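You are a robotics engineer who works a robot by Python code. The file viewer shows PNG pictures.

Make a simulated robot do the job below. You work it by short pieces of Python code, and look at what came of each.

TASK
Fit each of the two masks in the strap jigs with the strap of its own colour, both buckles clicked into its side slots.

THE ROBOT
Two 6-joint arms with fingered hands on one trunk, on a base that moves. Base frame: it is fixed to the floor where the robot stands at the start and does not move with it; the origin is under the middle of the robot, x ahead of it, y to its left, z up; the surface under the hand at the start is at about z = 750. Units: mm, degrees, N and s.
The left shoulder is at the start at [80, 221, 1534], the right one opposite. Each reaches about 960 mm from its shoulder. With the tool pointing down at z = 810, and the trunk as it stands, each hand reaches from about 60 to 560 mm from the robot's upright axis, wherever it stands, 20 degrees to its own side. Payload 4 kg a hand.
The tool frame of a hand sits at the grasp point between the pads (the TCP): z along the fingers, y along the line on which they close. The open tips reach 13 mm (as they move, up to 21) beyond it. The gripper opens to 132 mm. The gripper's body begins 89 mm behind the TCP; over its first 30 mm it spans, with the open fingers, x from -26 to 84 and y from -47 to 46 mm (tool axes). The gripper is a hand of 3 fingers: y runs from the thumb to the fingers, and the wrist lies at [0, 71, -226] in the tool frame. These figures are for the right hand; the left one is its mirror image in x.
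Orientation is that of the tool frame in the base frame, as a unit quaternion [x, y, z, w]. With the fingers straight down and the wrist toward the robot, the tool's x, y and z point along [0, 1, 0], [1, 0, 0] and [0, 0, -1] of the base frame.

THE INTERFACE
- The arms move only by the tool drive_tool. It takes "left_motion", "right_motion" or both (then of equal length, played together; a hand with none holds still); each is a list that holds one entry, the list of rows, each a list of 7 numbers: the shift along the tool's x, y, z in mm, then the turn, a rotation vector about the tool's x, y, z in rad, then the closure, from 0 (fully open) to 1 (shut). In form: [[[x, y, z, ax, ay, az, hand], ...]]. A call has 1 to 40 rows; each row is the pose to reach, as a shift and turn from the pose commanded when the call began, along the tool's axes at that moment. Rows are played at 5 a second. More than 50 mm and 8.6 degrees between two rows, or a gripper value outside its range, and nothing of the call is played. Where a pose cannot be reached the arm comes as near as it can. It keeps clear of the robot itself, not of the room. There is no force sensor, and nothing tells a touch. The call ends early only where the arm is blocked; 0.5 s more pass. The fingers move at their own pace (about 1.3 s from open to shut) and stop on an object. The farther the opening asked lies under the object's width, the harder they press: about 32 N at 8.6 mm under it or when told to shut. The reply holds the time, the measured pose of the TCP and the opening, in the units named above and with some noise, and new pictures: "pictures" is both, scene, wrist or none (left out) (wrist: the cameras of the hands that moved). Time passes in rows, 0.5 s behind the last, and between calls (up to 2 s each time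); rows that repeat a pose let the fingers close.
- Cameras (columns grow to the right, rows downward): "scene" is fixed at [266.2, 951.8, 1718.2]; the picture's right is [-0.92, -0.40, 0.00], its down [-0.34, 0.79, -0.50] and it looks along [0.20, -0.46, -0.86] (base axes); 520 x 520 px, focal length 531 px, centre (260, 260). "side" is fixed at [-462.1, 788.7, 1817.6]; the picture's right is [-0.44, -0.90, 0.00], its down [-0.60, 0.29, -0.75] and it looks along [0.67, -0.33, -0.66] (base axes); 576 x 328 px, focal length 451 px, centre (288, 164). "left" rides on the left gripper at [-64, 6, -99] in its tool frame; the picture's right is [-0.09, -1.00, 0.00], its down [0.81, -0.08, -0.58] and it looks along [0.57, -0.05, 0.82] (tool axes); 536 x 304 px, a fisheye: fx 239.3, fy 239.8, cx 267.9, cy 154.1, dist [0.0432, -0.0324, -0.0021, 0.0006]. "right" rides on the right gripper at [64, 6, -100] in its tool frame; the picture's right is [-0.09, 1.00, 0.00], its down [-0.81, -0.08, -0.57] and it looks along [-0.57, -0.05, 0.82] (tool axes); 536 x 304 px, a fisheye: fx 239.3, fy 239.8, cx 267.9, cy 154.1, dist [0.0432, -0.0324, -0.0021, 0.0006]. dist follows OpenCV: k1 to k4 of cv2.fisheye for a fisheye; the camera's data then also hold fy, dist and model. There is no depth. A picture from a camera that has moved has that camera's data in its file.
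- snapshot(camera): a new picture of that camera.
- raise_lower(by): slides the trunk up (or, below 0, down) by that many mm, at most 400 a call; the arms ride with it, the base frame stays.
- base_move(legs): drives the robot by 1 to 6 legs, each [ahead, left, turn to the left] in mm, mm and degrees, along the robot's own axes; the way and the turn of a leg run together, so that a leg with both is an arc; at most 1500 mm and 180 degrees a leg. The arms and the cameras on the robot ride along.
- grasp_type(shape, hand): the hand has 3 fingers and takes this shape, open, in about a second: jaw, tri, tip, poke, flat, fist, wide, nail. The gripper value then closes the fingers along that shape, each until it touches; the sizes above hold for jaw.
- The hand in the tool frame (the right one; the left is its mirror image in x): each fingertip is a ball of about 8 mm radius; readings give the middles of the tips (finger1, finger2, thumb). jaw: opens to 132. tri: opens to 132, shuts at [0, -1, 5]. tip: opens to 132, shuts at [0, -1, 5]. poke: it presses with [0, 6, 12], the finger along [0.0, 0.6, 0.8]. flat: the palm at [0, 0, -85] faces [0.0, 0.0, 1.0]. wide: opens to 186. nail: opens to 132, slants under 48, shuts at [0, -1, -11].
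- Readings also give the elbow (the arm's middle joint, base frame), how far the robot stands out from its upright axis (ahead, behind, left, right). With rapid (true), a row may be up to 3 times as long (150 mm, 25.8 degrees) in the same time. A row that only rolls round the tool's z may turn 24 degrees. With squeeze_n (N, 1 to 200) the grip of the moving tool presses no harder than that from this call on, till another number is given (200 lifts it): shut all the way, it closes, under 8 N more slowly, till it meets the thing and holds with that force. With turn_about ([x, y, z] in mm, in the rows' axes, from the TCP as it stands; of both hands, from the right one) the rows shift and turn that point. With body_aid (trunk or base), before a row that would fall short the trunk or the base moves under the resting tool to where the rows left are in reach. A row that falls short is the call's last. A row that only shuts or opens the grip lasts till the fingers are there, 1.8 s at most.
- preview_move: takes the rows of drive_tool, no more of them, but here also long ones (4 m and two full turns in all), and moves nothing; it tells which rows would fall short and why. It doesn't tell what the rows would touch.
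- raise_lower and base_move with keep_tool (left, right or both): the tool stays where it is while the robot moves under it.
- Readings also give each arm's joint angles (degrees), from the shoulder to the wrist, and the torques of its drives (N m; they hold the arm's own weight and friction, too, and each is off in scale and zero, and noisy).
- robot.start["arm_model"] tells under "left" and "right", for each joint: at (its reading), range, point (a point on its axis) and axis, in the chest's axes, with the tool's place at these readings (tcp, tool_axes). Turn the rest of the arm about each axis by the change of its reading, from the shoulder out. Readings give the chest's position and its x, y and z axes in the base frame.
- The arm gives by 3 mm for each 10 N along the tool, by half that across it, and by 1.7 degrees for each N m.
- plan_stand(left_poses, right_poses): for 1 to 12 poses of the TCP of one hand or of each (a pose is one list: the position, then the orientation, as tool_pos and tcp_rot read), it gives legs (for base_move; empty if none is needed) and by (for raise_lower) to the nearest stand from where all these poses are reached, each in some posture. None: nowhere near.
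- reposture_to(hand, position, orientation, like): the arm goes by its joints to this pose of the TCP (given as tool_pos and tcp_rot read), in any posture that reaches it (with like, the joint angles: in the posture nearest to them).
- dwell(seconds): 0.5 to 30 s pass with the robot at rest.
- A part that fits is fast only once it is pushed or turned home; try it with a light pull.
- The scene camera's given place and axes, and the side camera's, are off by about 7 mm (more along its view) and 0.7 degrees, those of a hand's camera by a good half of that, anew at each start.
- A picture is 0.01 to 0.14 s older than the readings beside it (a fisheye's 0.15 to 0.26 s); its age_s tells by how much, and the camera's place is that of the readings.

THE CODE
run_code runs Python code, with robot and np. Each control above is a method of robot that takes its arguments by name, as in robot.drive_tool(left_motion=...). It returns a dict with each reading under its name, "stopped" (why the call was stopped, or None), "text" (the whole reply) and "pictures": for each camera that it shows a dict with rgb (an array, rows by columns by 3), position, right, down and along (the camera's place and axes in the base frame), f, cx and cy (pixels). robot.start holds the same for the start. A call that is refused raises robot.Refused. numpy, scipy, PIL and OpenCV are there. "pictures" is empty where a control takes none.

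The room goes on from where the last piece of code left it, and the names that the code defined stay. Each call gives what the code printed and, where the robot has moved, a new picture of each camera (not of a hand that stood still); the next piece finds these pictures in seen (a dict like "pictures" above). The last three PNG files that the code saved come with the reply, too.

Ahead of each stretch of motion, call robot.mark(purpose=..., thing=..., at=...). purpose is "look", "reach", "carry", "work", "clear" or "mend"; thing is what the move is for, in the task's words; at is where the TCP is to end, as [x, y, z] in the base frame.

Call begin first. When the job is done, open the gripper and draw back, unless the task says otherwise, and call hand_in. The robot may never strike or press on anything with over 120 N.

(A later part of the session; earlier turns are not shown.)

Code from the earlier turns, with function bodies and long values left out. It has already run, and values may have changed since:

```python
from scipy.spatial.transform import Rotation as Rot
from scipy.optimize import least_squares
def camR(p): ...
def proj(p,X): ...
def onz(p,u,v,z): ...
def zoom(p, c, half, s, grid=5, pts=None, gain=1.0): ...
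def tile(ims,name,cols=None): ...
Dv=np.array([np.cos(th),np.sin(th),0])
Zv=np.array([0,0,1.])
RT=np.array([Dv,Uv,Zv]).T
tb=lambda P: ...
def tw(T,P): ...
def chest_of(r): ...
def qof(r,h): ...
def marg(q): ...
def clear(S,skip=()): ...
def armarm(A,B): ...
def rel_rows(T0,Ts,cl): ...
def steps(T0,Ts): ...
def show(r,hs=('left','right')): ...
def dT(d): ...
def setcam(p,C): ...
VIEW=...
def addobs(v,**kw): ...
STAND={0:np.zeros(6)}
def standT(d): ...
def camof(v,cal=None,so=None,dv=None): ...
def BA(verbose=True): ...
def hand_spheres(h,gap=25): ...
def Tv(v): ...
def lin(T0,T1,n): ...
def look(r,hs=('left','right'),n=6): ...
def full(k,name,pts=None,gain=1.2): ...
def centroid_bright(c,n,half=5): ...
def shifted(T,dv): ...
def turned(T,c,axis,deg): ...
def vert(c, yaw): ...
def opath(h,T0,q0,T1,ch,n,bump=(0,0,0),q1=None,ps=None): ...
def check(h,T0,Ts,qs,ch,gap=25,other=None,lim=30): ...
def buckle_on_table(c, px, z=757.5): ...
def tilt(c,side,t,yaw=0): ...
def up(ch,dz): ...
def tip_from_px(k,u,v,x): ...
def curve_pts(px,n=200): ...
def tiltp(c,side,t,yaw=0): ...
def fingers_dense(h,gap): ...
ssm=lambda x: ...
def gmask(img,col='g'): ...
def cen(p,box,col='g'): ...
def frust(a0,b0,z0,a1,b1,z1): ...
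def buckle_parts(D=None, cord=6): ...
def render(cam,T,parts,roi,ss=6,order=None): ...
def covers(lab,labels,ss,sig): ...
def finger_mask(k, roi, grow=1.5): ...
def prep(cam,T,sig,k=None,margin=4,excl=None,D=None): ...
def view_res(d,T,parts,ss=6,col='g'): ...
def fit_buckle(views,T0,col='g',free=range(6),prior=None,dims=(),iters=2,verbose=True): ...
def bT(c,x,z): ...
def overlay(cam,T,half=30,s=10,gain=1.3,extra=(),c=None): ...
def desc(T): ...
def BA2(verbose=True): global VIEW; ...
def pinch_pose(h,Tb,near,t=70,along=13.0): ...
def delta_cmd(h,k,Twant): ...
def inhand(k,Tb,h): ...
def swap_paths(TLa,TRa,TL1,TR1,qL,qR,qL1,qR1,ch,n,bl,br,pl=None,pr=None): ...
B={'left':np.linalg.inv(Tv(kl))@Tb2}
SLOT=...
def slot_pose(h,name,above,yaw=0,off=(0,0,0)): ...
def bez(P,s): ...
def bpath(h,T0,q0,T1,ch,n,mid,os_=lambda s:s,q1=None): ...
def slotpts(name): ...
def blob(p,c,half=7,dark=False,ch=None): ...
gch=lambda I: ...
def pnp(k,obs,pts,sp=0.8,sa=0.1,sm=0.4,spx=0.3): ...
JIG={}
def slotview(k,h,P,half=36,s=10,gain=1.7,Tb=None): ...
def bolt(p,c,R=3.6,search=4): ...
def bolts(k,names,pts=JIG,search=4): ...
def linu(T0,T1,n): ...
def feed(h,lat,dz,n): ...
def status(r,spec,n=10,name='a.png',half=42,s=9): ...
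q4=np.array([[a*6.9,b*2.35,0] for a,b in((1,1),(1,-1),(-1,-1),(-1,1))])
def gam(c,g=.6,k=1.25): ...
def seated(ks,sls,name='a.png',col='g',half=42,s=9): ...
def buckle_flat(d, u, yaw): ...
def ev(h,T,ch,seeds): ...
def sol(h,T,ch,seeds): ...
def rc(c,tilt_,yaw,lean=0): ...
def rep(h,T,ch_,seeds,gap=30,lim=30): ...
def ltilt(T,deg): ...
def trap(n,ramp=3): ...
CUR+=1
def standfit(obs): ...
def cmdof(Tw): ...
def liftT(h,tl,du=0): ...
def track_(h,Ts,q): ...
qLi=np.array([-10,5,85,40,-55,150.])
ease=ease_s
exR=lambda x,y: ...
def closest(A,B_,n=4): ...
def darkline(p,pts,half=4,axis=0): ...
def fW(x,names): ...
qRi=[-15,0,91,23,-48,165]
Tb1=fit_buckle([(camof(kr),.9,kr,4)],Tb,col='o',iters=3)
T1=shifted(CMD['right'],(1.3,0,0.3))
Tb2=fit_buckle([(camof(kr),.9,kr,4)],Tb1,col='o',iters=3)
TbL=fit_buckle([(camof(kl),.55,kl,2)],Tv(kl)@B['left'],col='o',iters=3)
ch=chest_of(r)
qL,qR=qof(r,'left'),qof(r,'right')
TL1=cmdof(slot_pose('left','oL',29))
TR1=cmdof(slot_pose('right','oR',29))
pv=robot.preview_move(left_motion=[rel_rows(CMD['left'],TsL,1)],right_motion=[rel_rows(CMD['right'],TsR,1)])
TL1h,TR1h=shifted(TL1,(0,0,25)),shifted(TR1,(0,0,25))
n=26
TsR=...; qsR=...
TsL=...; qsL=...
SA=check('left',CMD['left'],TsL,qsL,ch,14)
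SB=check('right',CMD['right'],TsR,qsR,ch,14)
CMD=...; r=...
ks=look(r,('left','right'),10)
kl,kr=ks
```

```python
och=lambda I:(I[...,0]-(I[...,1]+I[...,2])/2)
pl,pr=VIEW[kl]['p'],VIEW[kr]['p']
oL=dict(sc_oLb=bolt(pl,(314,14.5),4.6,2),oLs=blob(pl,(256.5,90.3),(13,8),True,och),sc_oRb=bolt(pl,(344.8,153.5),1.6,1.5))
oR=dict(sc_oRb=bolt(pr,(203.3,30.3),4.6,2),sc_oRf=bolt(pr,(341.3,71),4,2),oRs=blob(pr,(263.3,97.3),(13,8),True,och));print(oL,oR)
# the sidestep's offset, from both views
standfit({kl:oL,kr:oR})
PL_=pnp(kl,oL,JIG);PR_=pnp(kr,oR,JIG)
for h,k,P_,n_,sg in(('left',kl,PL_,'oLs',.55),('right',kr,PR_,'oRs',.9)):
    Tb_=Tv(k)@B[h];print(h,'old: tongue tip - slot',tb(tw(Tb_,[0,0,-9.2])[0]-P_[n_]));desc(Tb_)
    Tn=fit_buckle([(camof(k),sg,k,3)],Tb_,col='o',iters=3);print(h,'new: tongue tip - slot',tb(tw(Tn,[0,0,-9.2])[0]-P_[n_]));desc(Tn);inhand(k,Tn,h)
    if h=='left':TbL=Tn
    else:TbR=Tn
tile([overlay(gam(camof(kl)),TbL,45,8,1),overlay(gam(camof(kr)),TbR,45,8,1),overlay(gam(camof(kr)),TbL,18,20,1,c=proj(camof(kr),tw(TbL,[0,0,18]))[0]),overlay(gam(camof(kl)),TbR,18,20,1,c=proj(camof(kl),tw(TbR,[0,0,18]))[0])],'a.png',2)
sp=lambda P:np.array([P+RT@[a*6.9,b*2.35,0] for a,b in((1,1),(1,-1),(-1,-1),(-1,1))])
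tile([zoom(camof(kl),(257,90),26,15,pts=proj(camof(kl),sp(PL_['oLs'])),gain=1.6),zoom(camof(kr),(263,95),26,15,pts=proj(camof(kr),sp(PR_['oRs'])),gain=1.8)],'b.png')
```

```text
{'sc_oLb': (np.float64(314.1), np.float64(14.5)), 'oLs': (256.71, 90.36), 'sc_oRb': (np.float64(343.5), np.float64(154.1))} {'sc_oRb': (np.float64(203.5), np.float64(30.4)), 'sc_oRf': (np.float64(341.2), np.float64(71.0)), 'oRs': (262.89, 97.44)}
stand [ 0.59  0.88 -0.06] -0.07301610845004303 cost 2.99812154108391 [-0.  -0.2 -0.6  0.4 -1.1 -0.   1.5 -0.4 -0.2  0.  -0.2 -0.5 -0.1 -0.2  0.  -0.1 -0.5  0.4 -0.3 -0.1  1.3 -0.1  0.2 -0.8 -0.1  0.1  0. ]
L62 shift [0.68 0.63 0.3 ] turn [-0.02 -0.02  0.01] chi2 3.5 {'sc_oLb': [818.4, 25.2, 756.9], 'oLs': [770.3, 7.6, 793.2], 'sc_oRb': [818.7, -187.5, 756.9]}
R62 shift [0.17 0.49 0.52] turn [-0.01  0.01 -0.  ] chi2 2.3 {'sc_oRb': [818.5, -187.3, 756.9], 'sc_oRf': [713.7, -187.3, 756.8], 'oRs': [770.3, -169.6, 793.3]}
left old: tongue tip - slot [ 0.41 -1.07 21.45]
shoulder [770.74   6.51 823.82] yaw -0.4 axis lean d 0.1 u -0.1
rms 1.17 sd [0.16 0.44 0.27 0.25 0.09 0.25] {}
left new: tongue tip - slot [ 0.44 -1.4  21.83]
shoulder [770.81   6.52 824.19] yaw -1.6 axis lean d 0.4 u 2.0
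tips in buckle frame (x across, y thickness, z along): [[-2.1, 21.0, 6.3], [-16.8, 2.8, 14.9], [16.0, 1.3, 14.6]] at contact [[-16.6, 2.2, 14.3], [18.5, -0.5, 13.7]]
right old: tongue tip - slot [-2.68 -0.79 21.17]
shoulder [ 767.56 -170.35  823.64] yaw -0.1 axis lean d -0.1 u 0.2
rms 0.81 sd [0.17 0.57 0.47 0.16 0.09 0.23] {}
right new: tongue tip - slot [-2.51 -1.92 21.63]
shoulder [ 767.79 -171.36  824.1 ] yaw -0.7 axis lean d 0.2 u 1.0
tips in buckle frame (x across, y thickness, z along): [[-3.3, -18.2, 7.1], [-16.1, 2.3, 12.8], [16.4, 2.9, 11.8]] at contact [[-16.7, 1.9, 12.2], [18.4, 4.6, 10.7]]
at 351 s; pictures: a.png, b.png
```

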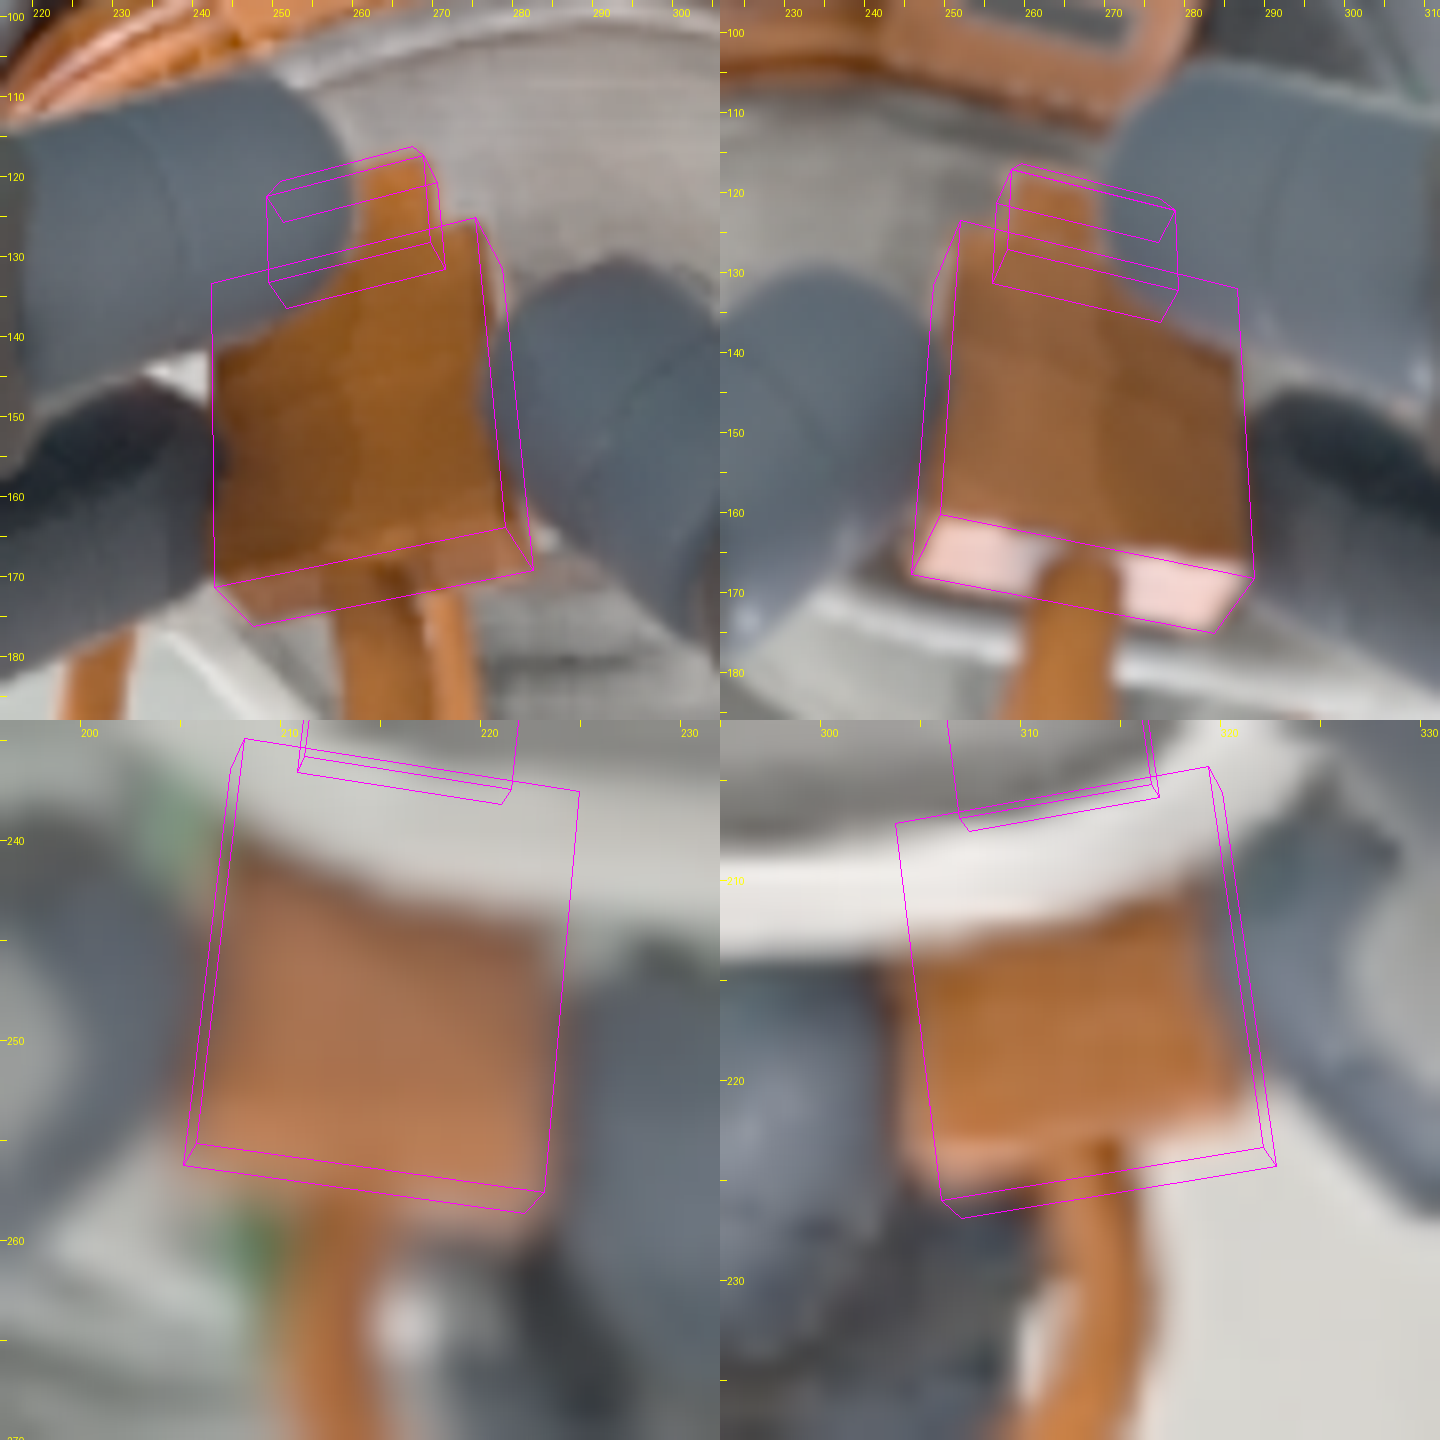

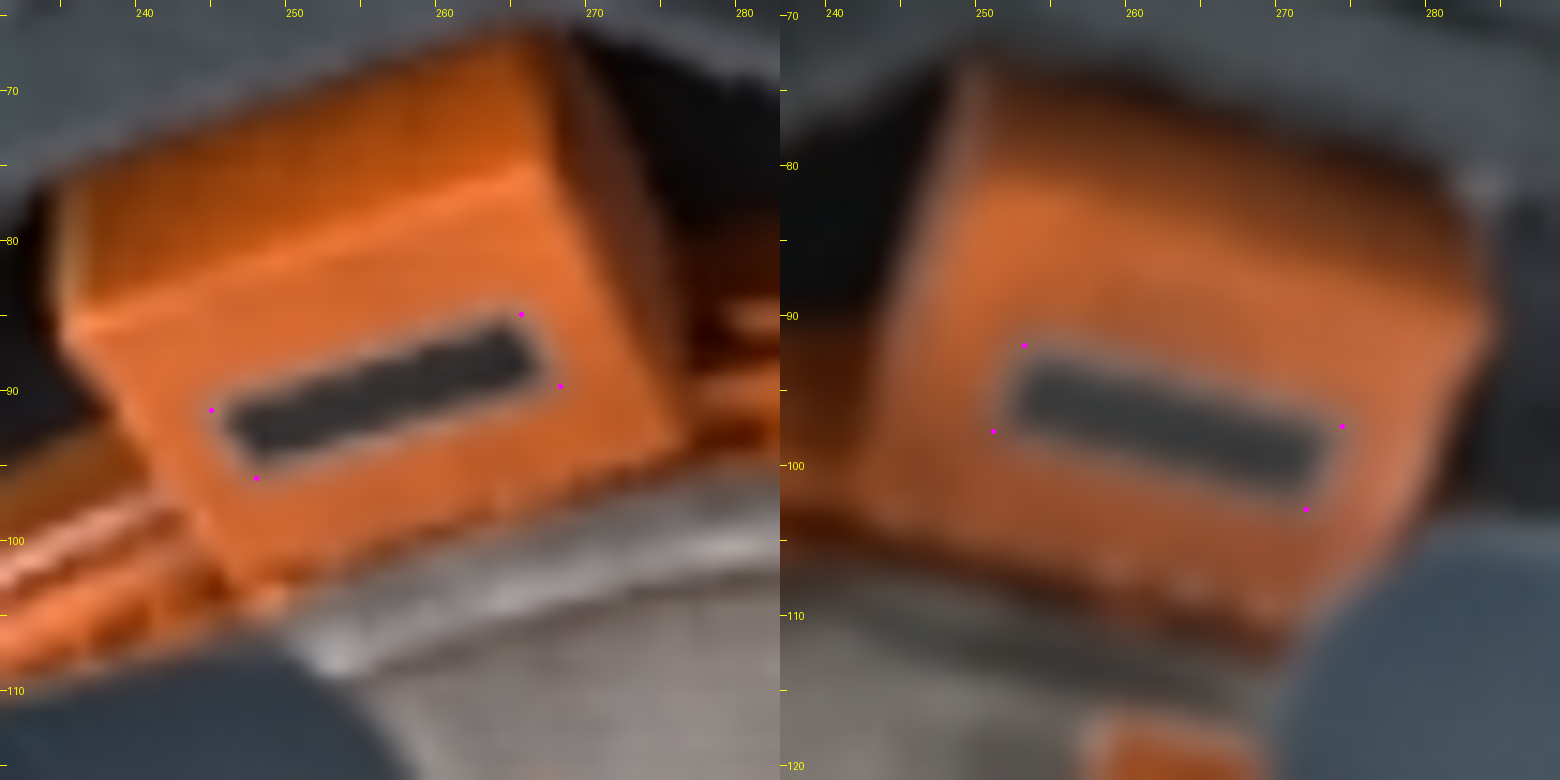

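```python
def orth(M):
    T=np.eye(4);T[:3]=M;T[:3,:3]=Rot.from_matrix(T[:3,:3]).as_matrix();return T
Bg={'left':orth([[-0.39,-0.82,0.41,1.26],[-0.91,0.4,-0.07,2.03],[-0.11,-0.4,-0.91,18.56]]),'right':orth([[0.37,-0.84,-0.4,-0.62],[-0.92,-0.38,-0.05,2.32],[-0.11,0.39,-0.92,18.14]])}
gL_,gR_=Tv('L37')@Bg['left'],Tv('R37')@Bg['right'];oL_,oR_=Tv(kl)@B['left'],Tv(kr)@B['right']
ims=[]
for (a,b),(TA,TB) in((('L37','R37'),(gL_,gR_)),((kl,kr),(oL_,oR_))):
    ims+=[overlay(gam(camof(b)),TA,16,22,1,c=proj(camof(b),tw(TA,[0,0,18]))[0]),overlay(gam(camof(a)),TB,16,22,1,c=proj(camof(a),tw(TB,[0,0,18]))[0])]
tile(ims,'a.png',2)
print(tb(gL_[:3,3]),tb(gR_[:3,3]),tb(oL_[:3,3]),tb(oR_[:3,3]))
```

```text
[770.72 250.63 822.78] [770.89  74.15 821.41] [770.74   6.51 823.82] [ 767.56 -170.35  823.64]
at 351 s; pictures: a.png
```

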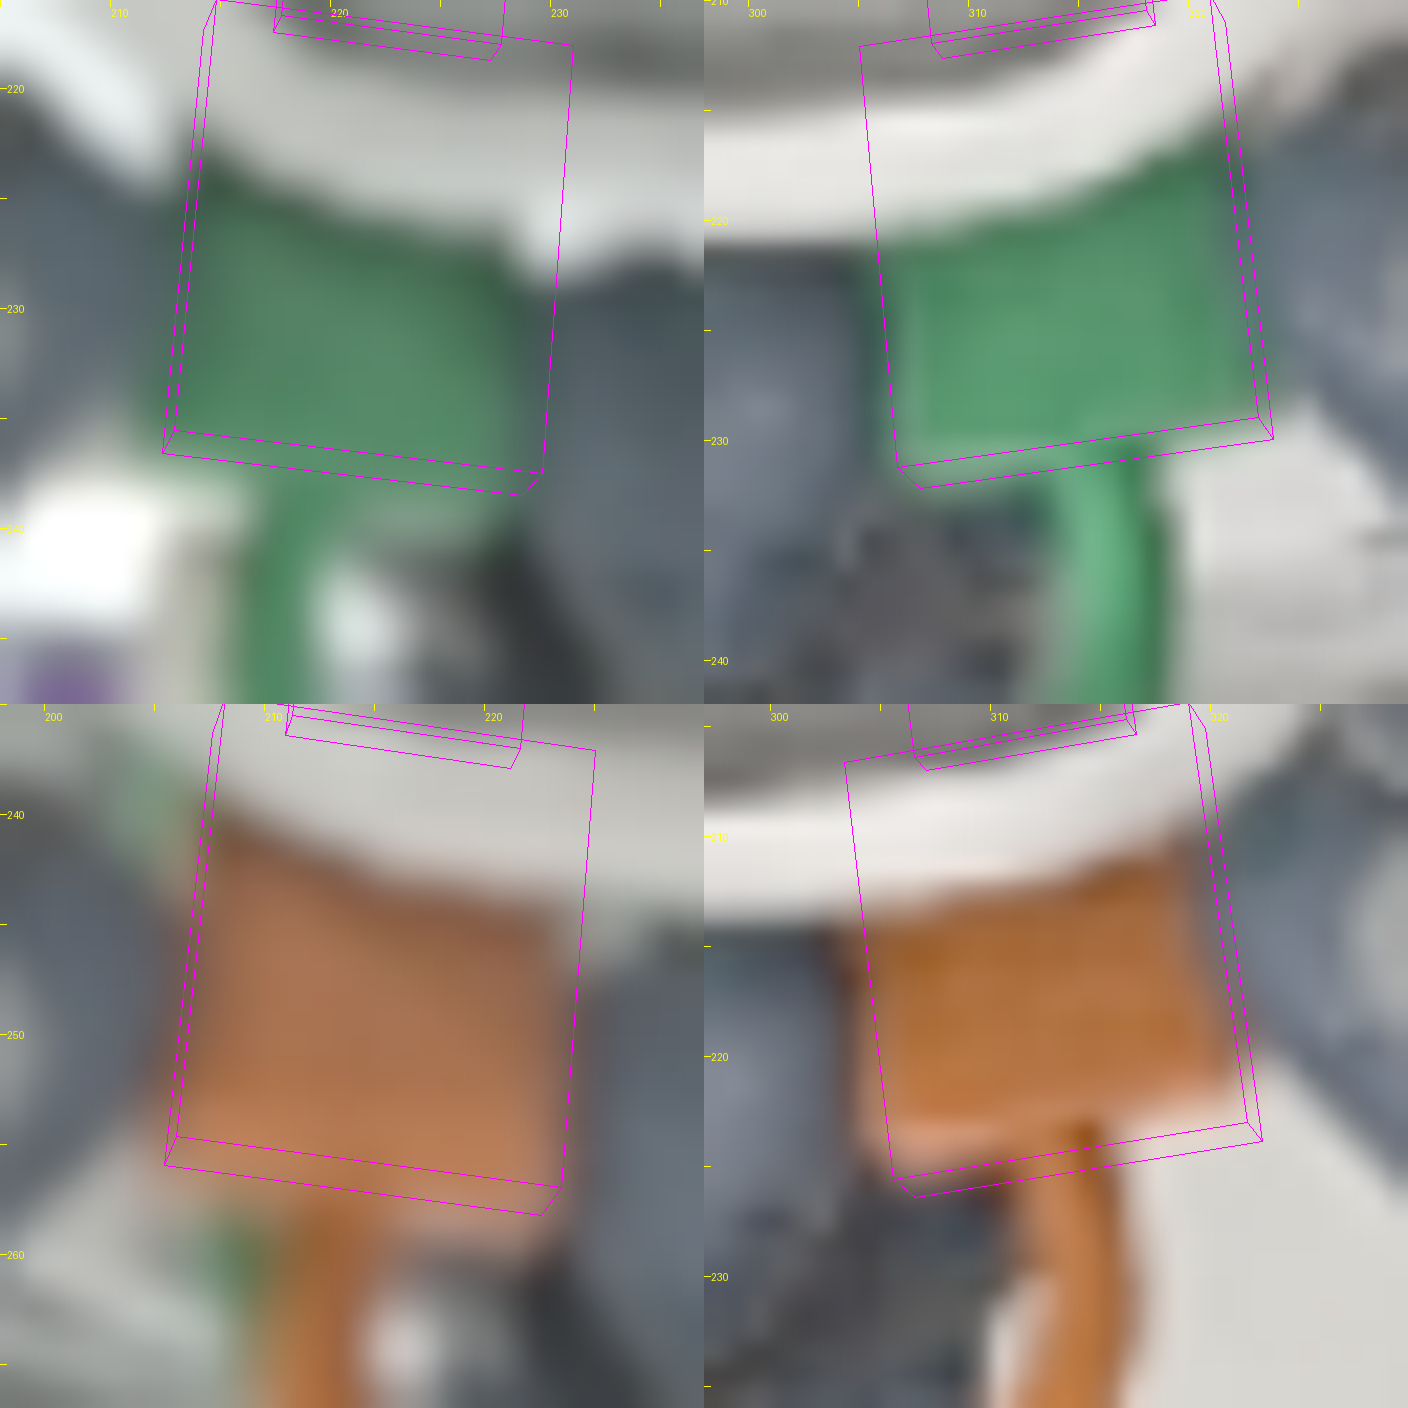

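```python
JIG.update(PL_);JIG.update(PR_)
Tb_=Tv(kr)@B['right'];los=Tb_[:3,3]-camof(kr)['position'];los/=np.linalg.norm(los);Tb_[:3,3]+=2.4*los;B['right']=np.linalg.inv(Tv(kr))@Tb_;inhand(kr,Tb_,'right')
eL=tb(tw(Tv(kl)@B['left'],[0,0,-9.2])[0]-JIG['oLs']);eR=tb(tw(Tv(kr)@B['right'],[0,0,-9.2])[0]-JIG['oRs']);print(eL,eR)
TL1=shifted(CMD['left'],np.array([0,.3,3.0])-eL);TR1=shifted(CMD['right'],np.array([0,0,2.5])-eR)
def dpath(T0,T1,n):
    out=[]
    for s,s2 in zip(ease(n),np.minimum(1,ease(n)*1.6)):
        T=T0.copy();dv=T1[:3,3]-T0[:3,3];T[:3,3]+=dv*[s2,s2,s];out.append(T)
    return out
robot.mark(purpose='carry',thing='orange strap buckles to the side slots',at=[float(x) for x in TL1[:3,3]])
r=robot.drive_tool(left_motion=[rel_rows(CMD['left'],dpath(CMD['left'],TL1,5),1)],right_motion=[rel_rows(CMD['right'],dpath(CMD['right'],TR1,5),1)]);CMD={'left':TL1,'right':TR1}
show(r)
def fine(r,hs=('left','right'),n=16,name='c.png'):
    ks=look(r,hs,n);ims=[]
    for k,h in zip(ks,hs):
        sl='oL' if h=='left' else 'oR';o=bolts(k,['sc_oLb'] if h=='left' else['sc_oRb','sc_oRf'],search=3);pnp(k,o,JIG,sm=.15);Tb_=Tv(k)@B[h]
        print(h,'tongue tip - slot',tb(tw(Tb_,[0,0,-9.2])[0]-JIG[sl+'s']),'cmd-meas',tb(standT(STAND[CUR])[:3]@np.r_[CMD[h][:3,3],1]-Tv(k)[:3,3]))
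        c=gam(camof(k),.7,1.2);cc=(264,120);ims+=[zoom(c,cc,18,20),overlay(c,Tb_,18,20,1,extra=[(bT(JIG[sl+'s'],Dv,Zv),[(q4,[(0,1,2,3)])],(255,255,0))],c=cc)]
    tile(ims,name,2);return ks
kl,kr=fine(r)
```

```text
tips in buckle frame (x across, y thickness, z along): [[-2.6, -20.7, 9.5], [-15.3, 0.0, 15.0], [17.3, 0.2, 13.7]] at contact [[-15.8, -0.4, 14.5], [19.3, 1.9, 12.6]]
[ 0.41 -1.07 21.45] [-3.22  0.85 19.5 ]
t 352.6 stopped None chest [ 137.76   61.61 1446.5 ]
left tcp [775.04  14.   819.7 ] gap 14.8 tips [[-12.5, 11.1, 3.8], [11.8, 16.5, 4.6], [-0.1, -14.0, 3.0]] q [-15.2  28.1  48.2  45.6 -39.  152.2] tq [-1.23 20.88  7.09  0.6   0.42  0.09]
right tcp [ 774.7  -176.32  818.5 ] gap 15.2 tips [[12.3, 12.2, 3.4], [-12.3, 15.5, 4.9], [0.4, -14.4, 3.0]] q [ 11.6  24.3  57.8  40.  -59.3 137. ] tq [-0.71 17.16  7.74  0.37  0.35  0.05]
views ['L63', 'R63']
L63 shift [ 0.04  0.89 -0.34] turn [-0.01  0.   -0.01] chi2 0.8 {'sc_oLb': [818.4, 25.2, 757.0]}
left tongue tip - slot [ 0.94 -1.21  1.05] cmd-meas [-2.83  1.02  0.54]
R63 shift [-0.77  1.16  0.13] turn [-0.01 -0.01 -0.03] chi2 3.2 {'sc_oRb': [818.5, -187.4, 756.8], 'sc_oRf': [713.7, -187.3, 756.8]}
right tongue tip - slot [-0.76  0.66  0.36] cmd-meas [ 1.37 -0.95  0.88]
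at 353 s; pictures: scene, right, left, side, c.png
```

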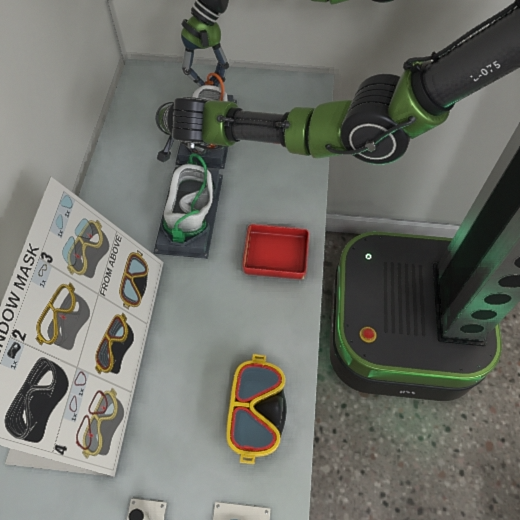

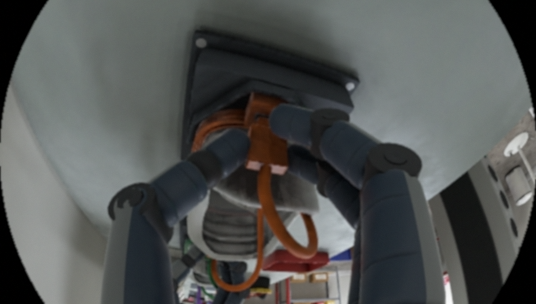

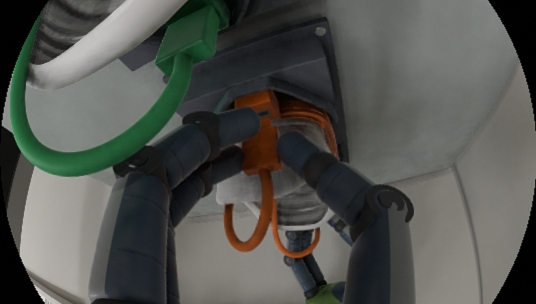

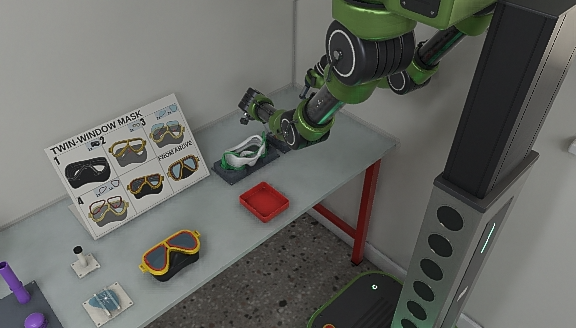

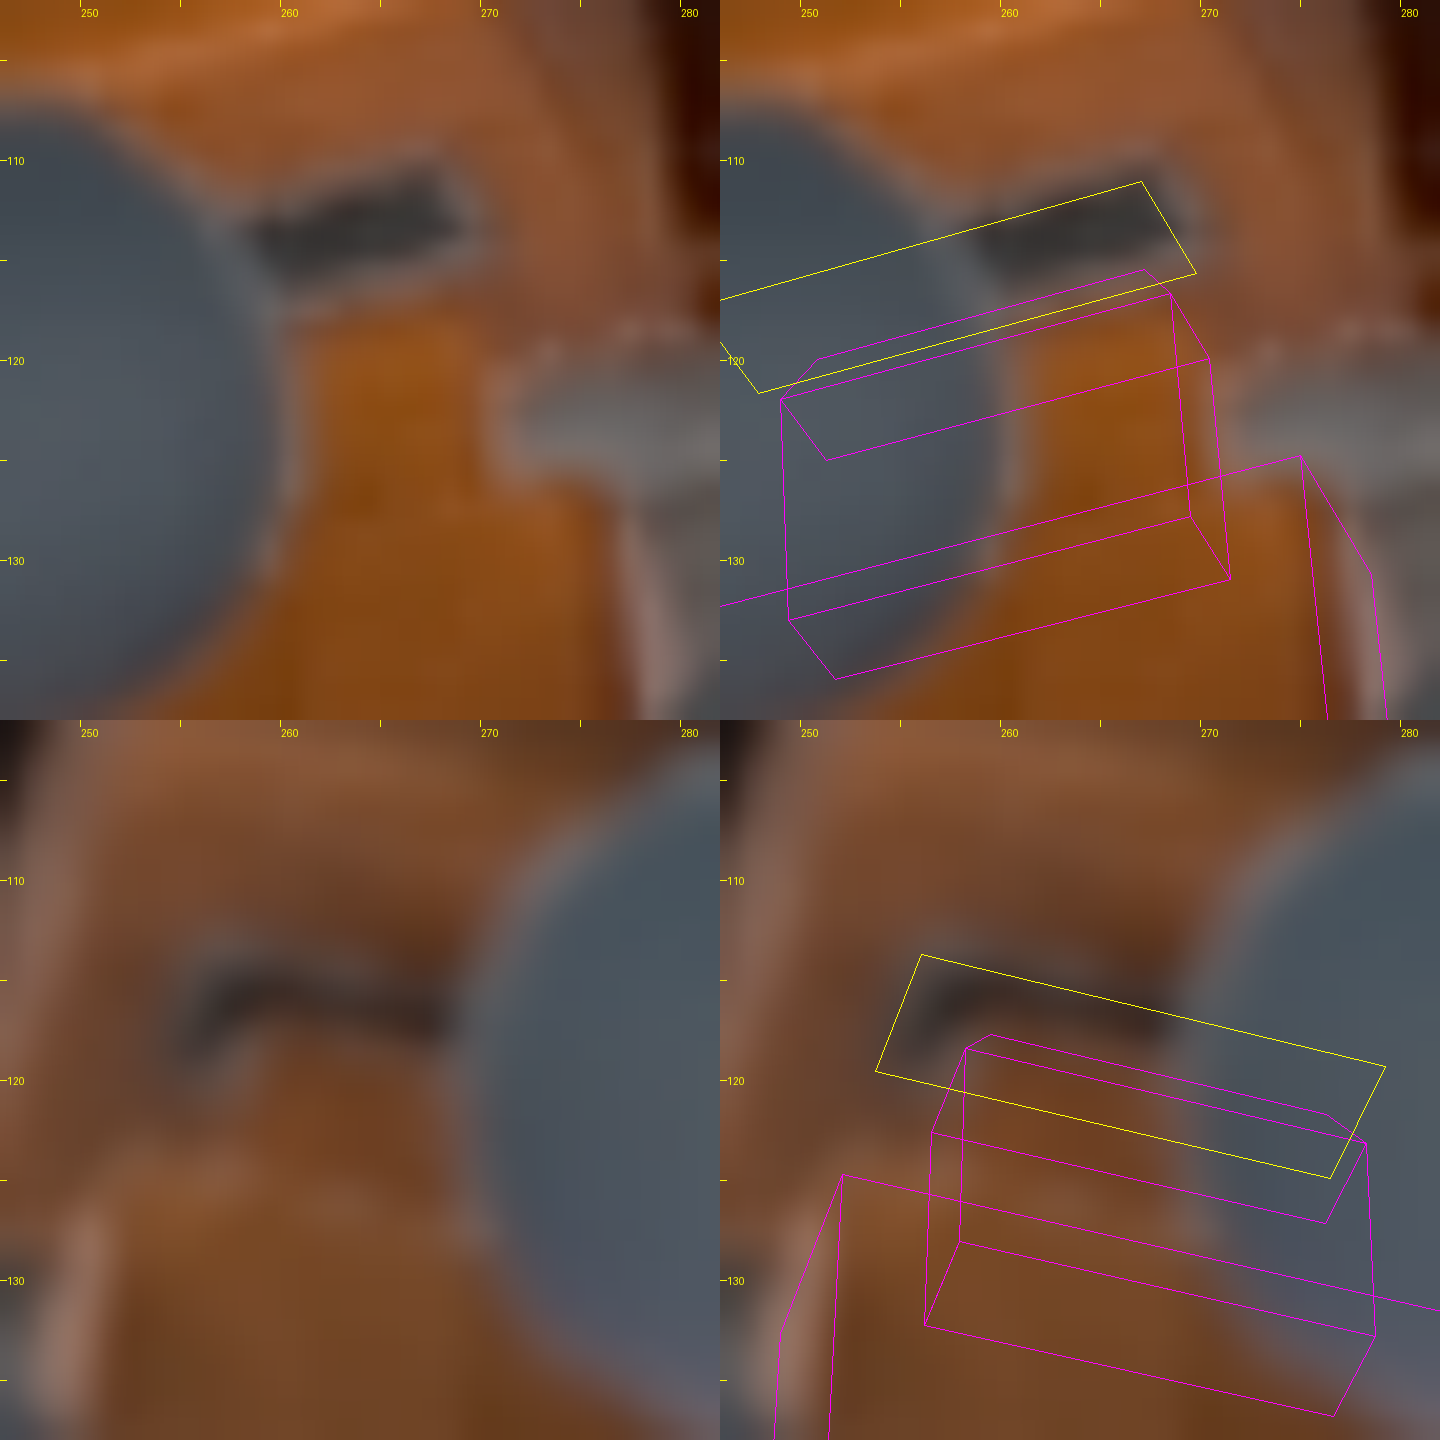

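```python
def rays(c,us,vs):
    x=(us-c['cx'])/c['f'];y=(vs-c['cy'])/c['fy'];td=np.hypot(x,y)+1e-12;k=c['dist'];th=td.copy()
    for i in range(20):th=td/(1+k[0]*th**2+k[1]*th**4+k[2]*th**6+k[3]*th**8)
    return np.c_[np.sin(th)*x/td,np.sin(th)*y/td,np.cos(th)]@camR(c).T
from scipy.ndimage import map_coordinates
def track_pt(k0,k1,P,half=(7,7),mask=None):
    """pixel of the plane point P in view k1, matched against view k0"""
    c0,c1=camof(k0),camof(k1);uv=proj(c1,P)[0];ys,xs=np.mgrid[-half[1]:half[1]+.1:.5,-half[0]:half[0]+.1:.5];xs,ys=xs.ravel()+uv[0],ys.ravel()+uv[1]
    if mask is not None:m=mask(xs,ys);xs,ys=xs[m],ys[m]
    d=rays(c1,xs,ys);Q=np.array(c1['position'])+d*((P[2]-c1['position'][2])/d[:,2])[:,None];p0=proj(c0,Q)
    smp=lambda I,x,y:np.stack([map_coordinates(np.asarray(I,float)[...,i],[y-.5,x-.5],order=3,mode='nearest') for i in range(3)],1)
    A=smp(c0['rgb'],p0[:,0],p0[:,1]);A=A-A.mean(0);A/=np.linalg.norm(A)
    def f(s):
        b=smp(c1['rgb'],xs+s[0],ys+s[1]);b=b-b.mean(0);return (b/np.linalg.norm(b)-A).ravel()
    s=least_squares(f,[0,0],diff_step=None,x_scale=1,jac=lambda s:np.array([(f(s+e*.1)-f(s-e*.1))/.2 for e in np.eye(2)]).T,max_nfev=15)
    return tuple(float(x) for x in (uv+s.x).round(2)),round(1-s.cost,2)
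def relfit(k0,k1,feats,spx=.3):
    pts={};obs={}
    for it in range(2):
        for nm,(uv,z,half,mask) in feats.items():
            pts[nm]=onz(camof(k0),uv[0],uv[1],z);o,qq=track_pt(k0,k1,pts[nm],half,mask)
            if it:print(nm,o,qq,(np.array(o)-proj(camof(k1),pts[nm])[0]).round(2))
            obs[nm]=o
        pnp(k1,obs,pts,sm=.02,spx=spx)
FL={'bolt':((314.1,14.5),756.8,(8,8),None),'slotend':((265.5,88),793.3,(6,5),lambda x,y:(x>262)&(y<116)),'jigc':((317.5,36.5),783,(6,6),None),'gb':((163.5,29.5),816.7,(6,6),None),'gb2':((216.5,20.5),816.7,(6,6),None),'far':((452,155),750.7,(9,9),None)}
relfit('L62',kl,FL)
Tb_=Tv(kl)@B['left'];print('left tongue tip - slot',tb(tw(Tb_,[0,0,-9.2])[0]-JIG['oLs']))
FR={'bolt':((203.5,30.4),756.8,(8,8),None),'bolt2':((341.2,71),756.8,(7,7),None),'slotend':((253.5,94),793.3,(5,4),lambda x,y:(x<257.5)|(y<115.5)),'jigc':((343.5,88),783,(6,6),None),'tray':((325,246),781,(8,8),None)}
relfit('R62',kr,FR)
Tb_=Tv(kr)@B['right'];print('right tongue tip - slot',tb(tw(Tb_,[0,0,-9.2])[0]-JIG['oRs']))
ims=[]
for k,h,sl in((kl,'left','oL'),(kr,'right','oR'),('L38','gleft','gL')):
    ims.append(overlay(gam(camof(k),.7,1.2),Tv(k)@(B[h] if h in B else Bg['left']),16,16,1,extra=[(bT(JIG[sl+'s'],Dv,Zv),[(q4,[(0,1,2,3)])],(255,255,0))],c=(264,118)))
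tile(ims,'a.png')
```

```text
L63 shift [-0.22  1.58  0.58] turn [0.03 0.1  0.1 ] chi2 55.6 {'bolt': [818.3, 25.0, 756.8], 'slotend': [776.2, 7.6, 793.3], 'jigc': [815.1, 26.4, 783.0], 'gb': [760.1, 79.8, 816.7], 'gb2': [779.9, 73.2, 816.7], 'far': [1034.5, -315.4, 750.7]}
bolt (320.59, 31.38) 0.98 [0.14 0.26]
slotend (267.57, 112.82) 0.97 [ 0.11 -0.43]
jigc (324.29, 57.25) 0.97 [-0.57 -1.52]
gb (150.59, 64.01) 0.35 [-0.04  0.15]
gb2 (212.21, 54.28) 0.77 [0.78 0.25]
far (455.24, 164.44) 0.97 [0.05 0.6 ]
L63 shift [-0.2   1.66  0.76] turn [0.01 0.09 0.08] chi2 46.2 {'bolt': [818.3, 25.0, 756.8], 'slotend': [776.2, 7.6, 793.3], 'jigc': [815.1, 26.4, 783.0], 'gb': [760.1, 79.8, 816.7], 'gb2': [779.9, 73.2, 816.7], 'far': [1034.5, -315.4, 750.7]}
left tongue tip - slot [ 0.69 -0.47  2.16]
R63 shift [-0.5   0.56  1.23] turn [-0.01 -0.27  0.04] chi2 28.7 {'bolt': [818.5, -187.3, 756.8], 'bolt2': [713.7, -187.3, 756.8], 'slotend': [776.6, -170.5, 793.3], 'jigc': [719.4, -187.9, 783.0], 'tray': [554.1, 128.5, 781.0]}
bolt (201.16, 43.22) 1.0 [-0.06  0.22]
bolt2 (350.17, 86.4) 1.0 [0.51 0.46]
slotend (256.15, 114.93) 0.92 [-0.32 -0.2 ]
jigc (353.03, 106.51) 1.0 [ 0.02 -0.31]
tray (326.95, 253.32) 0.98 [-0.11 -0.86]
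R63 shift [-0.49  0.56  1.25] turn [-0.01 -0.27  0.04] chi2 28.3 {'bolt': [818.5, -187.3, 756.8], 'bolt2': [713.7, -187.3, 756.8], 'slotend': [776.6, -170.5, 793.3], 'jigc': [719.4, -187.9, 783.0], 'tray': [554.1, 128.5, 781.0]}
right tongue tip - slot [-0.53  0.17  1.52]
at 353 s; pictures: a.png
```

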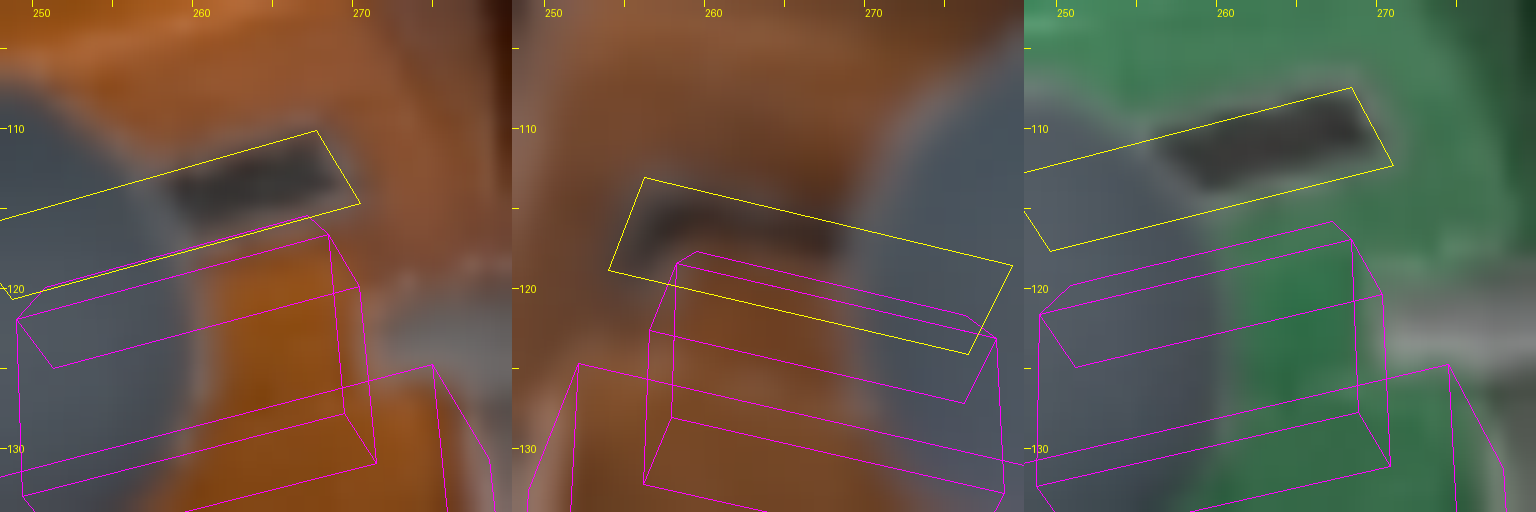

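```python
TsL=[shifted(CMD['left'],v) for v in((-.7,1.4,0),(-.7,1.4,-1),(-.7,1.4,-2.2),(-.7,1.4,-3.4),(-.7,1.4,-4.6))]
TsR=[shifted(CMD['right'],v) for v in((.5,0,0),(.5,0,-.9),(.5,0,-1.9),(.5,0,-2.9),(.5,0,-3.9))]
robot.mark(purpose='work',thing='orange strap buckles into the side slots',at=[float(x) for x in TsL[-1][:3,3]])
r=robot.drive_tool(left_motion=[rel_rows(CMD['left'],TsL,1)],right_motion=[rel_rows(CMD['right'],TsR,1)]);CMD={'left':TsL[-1],'right':TsR[-1]}
show(r);kl0,kr0=kl,kr
kl,kr=fine(r)
```

```text
t 353.9 stopped None chest [ 137.79   61.71 1446.5 ]
left tcp [774.17  15.94 816.7 ] gap 14.8 tips [[-12.5, 11.1, 3.8], [11.8, 16.5, 4.6], [-0.1, -14.0, 3.0]] q [-15.   28.   47.6  46.3 -38.7 151.2] tq [-0.7  20.75  6.43  0.64  0.4  -0.15]
right tcp [ 775.33 -174.94  816.3 ] gap 15.2 tips [[12.3, 12.2, 3.4], [-12.3, 15.5, 4.9], [0.4, -14.4, 3.0]] q [ 11.5  24.6  57.   40.2 -58.8 136.6] tq [-1.   17.79  7.18  0.39  0.29  0.  ]
views ['L64', 'R64']
L64 shift [-0.25  0.22  0.13] turn [-0.01  0.01 -0.  ] chi2 1.5 {'sc_oLb': [818.4, 25.2, 756.9]}
left tongue tip - slot [-0.2   0.67 -2.02] cmd-meas [-2.43  0.55 -0.99]
R64 shift [-0.81  1.15  0.64] turn [-0.02 -0.02  0.  ] chi2 3.6 {'sc_oRb': [818.5, -187.4, 756.8], 'sc_oRf': [713.7, -187.3, 756.8]}
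right tongue tip - slot [-0.42  0.63 -1.7 ] cmd-meas [ 1.51 -0.94 -0.96]
at 354 s; pictures: scene, left, side, c.png
```

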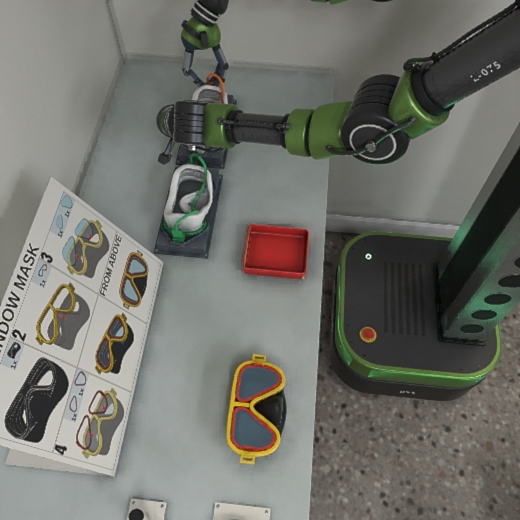

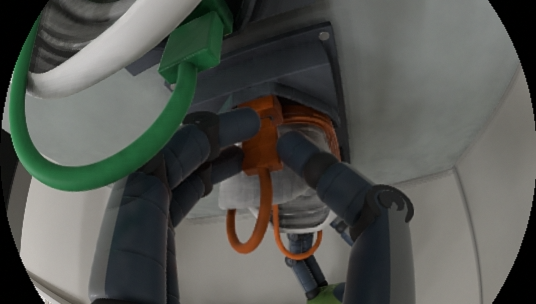

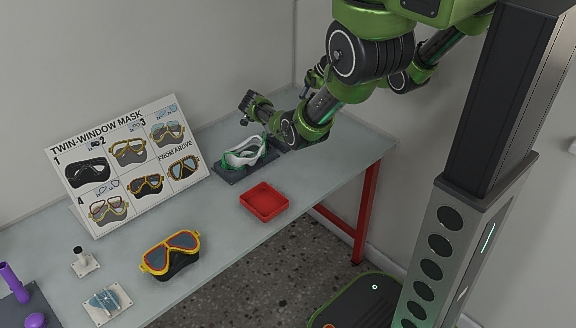

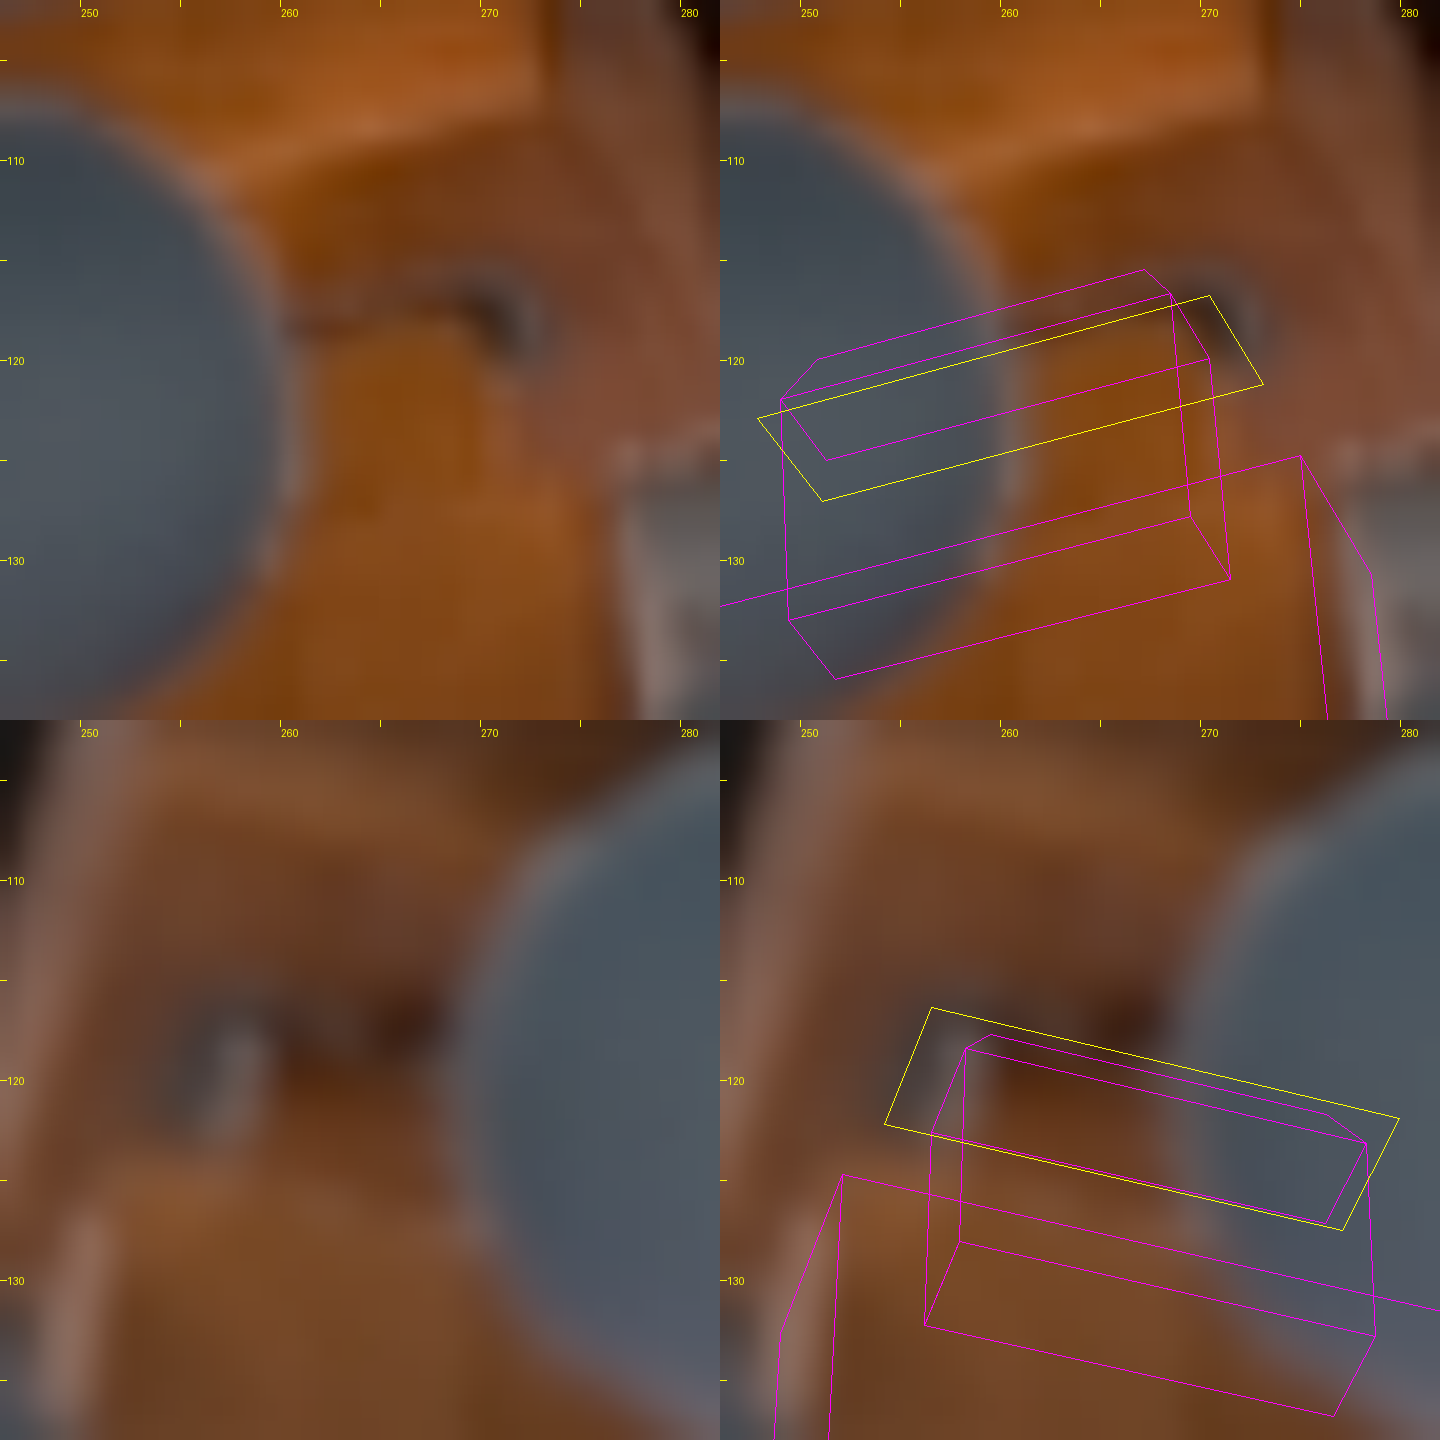

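```python
TsL=[shifted(CMD['left'],(0,0,-z)) for z in(1,2,3)];TsR=[shifted(CMD['right'],(0,0,-z)) for z in(1,2,3)]
r=robot.drive_tool(left_motion=[rel_rows(CMD['left'],TsL,1)],right_motion=[rel_rows(CMD['right'],TsR,1)]);CMD={'left':TsL[-1],'right':TsR[-1]}
show(r)
kl,kr=fine(r)
```

```text
t 354.8 stopped None chest [ 137.47   61.7  1446.6 ]
left tcp [774.49  16.99 815.3 ] gap 14.9 tips [[-12.5, 11.1, 3.8], [11.8, 16.5, 4.6], [-0.1, -14.0, 3.0]] q [-14.9  28.2  46.8  46.9 -38.4 150.5] tq [-0.51 19.82  6.58  0.41  0.31 -0.17]
right tcp [ 774.99 -175.36  812.8 ] gap 15.2 tips [[12.3, 12.2, 3.4], [-12.3, 15.5, 4.9], [-0.3, -14.0, 2.5]] q [ 11.6  24.9  56.   40.5 -58.3 136. ] tq [ 0.34 18.13  7.16  0.45  0.31 -0.02]
views ['L65', 'R65']
L65 shift [-0.67  0.81 -0.37] turn [-0.02  0.01 -0.02] chi2 3.0 {'sc_oLb': [818.4, 25.2, 757.0]}
left tongue tip - slot [-0.24  1.45 -4.06] cmd-meas [-2.37 -0.24 -1.95]
R65 shift [-0.31  1.47  0.95] turn [-0.01 -0.01 -0.  ] chi2 3.8 {'sc_oRb': [818.5, -187.4, 756.8], 'sc_oRf': [713.7, -187.3, 756.8]}
right tongue tip - slot [ 0.14  0.86 -4.72] cmd-meas [ 0.95 -1.19 -0.95]
at 355 s; pictures: scene, right, side, c.png
```

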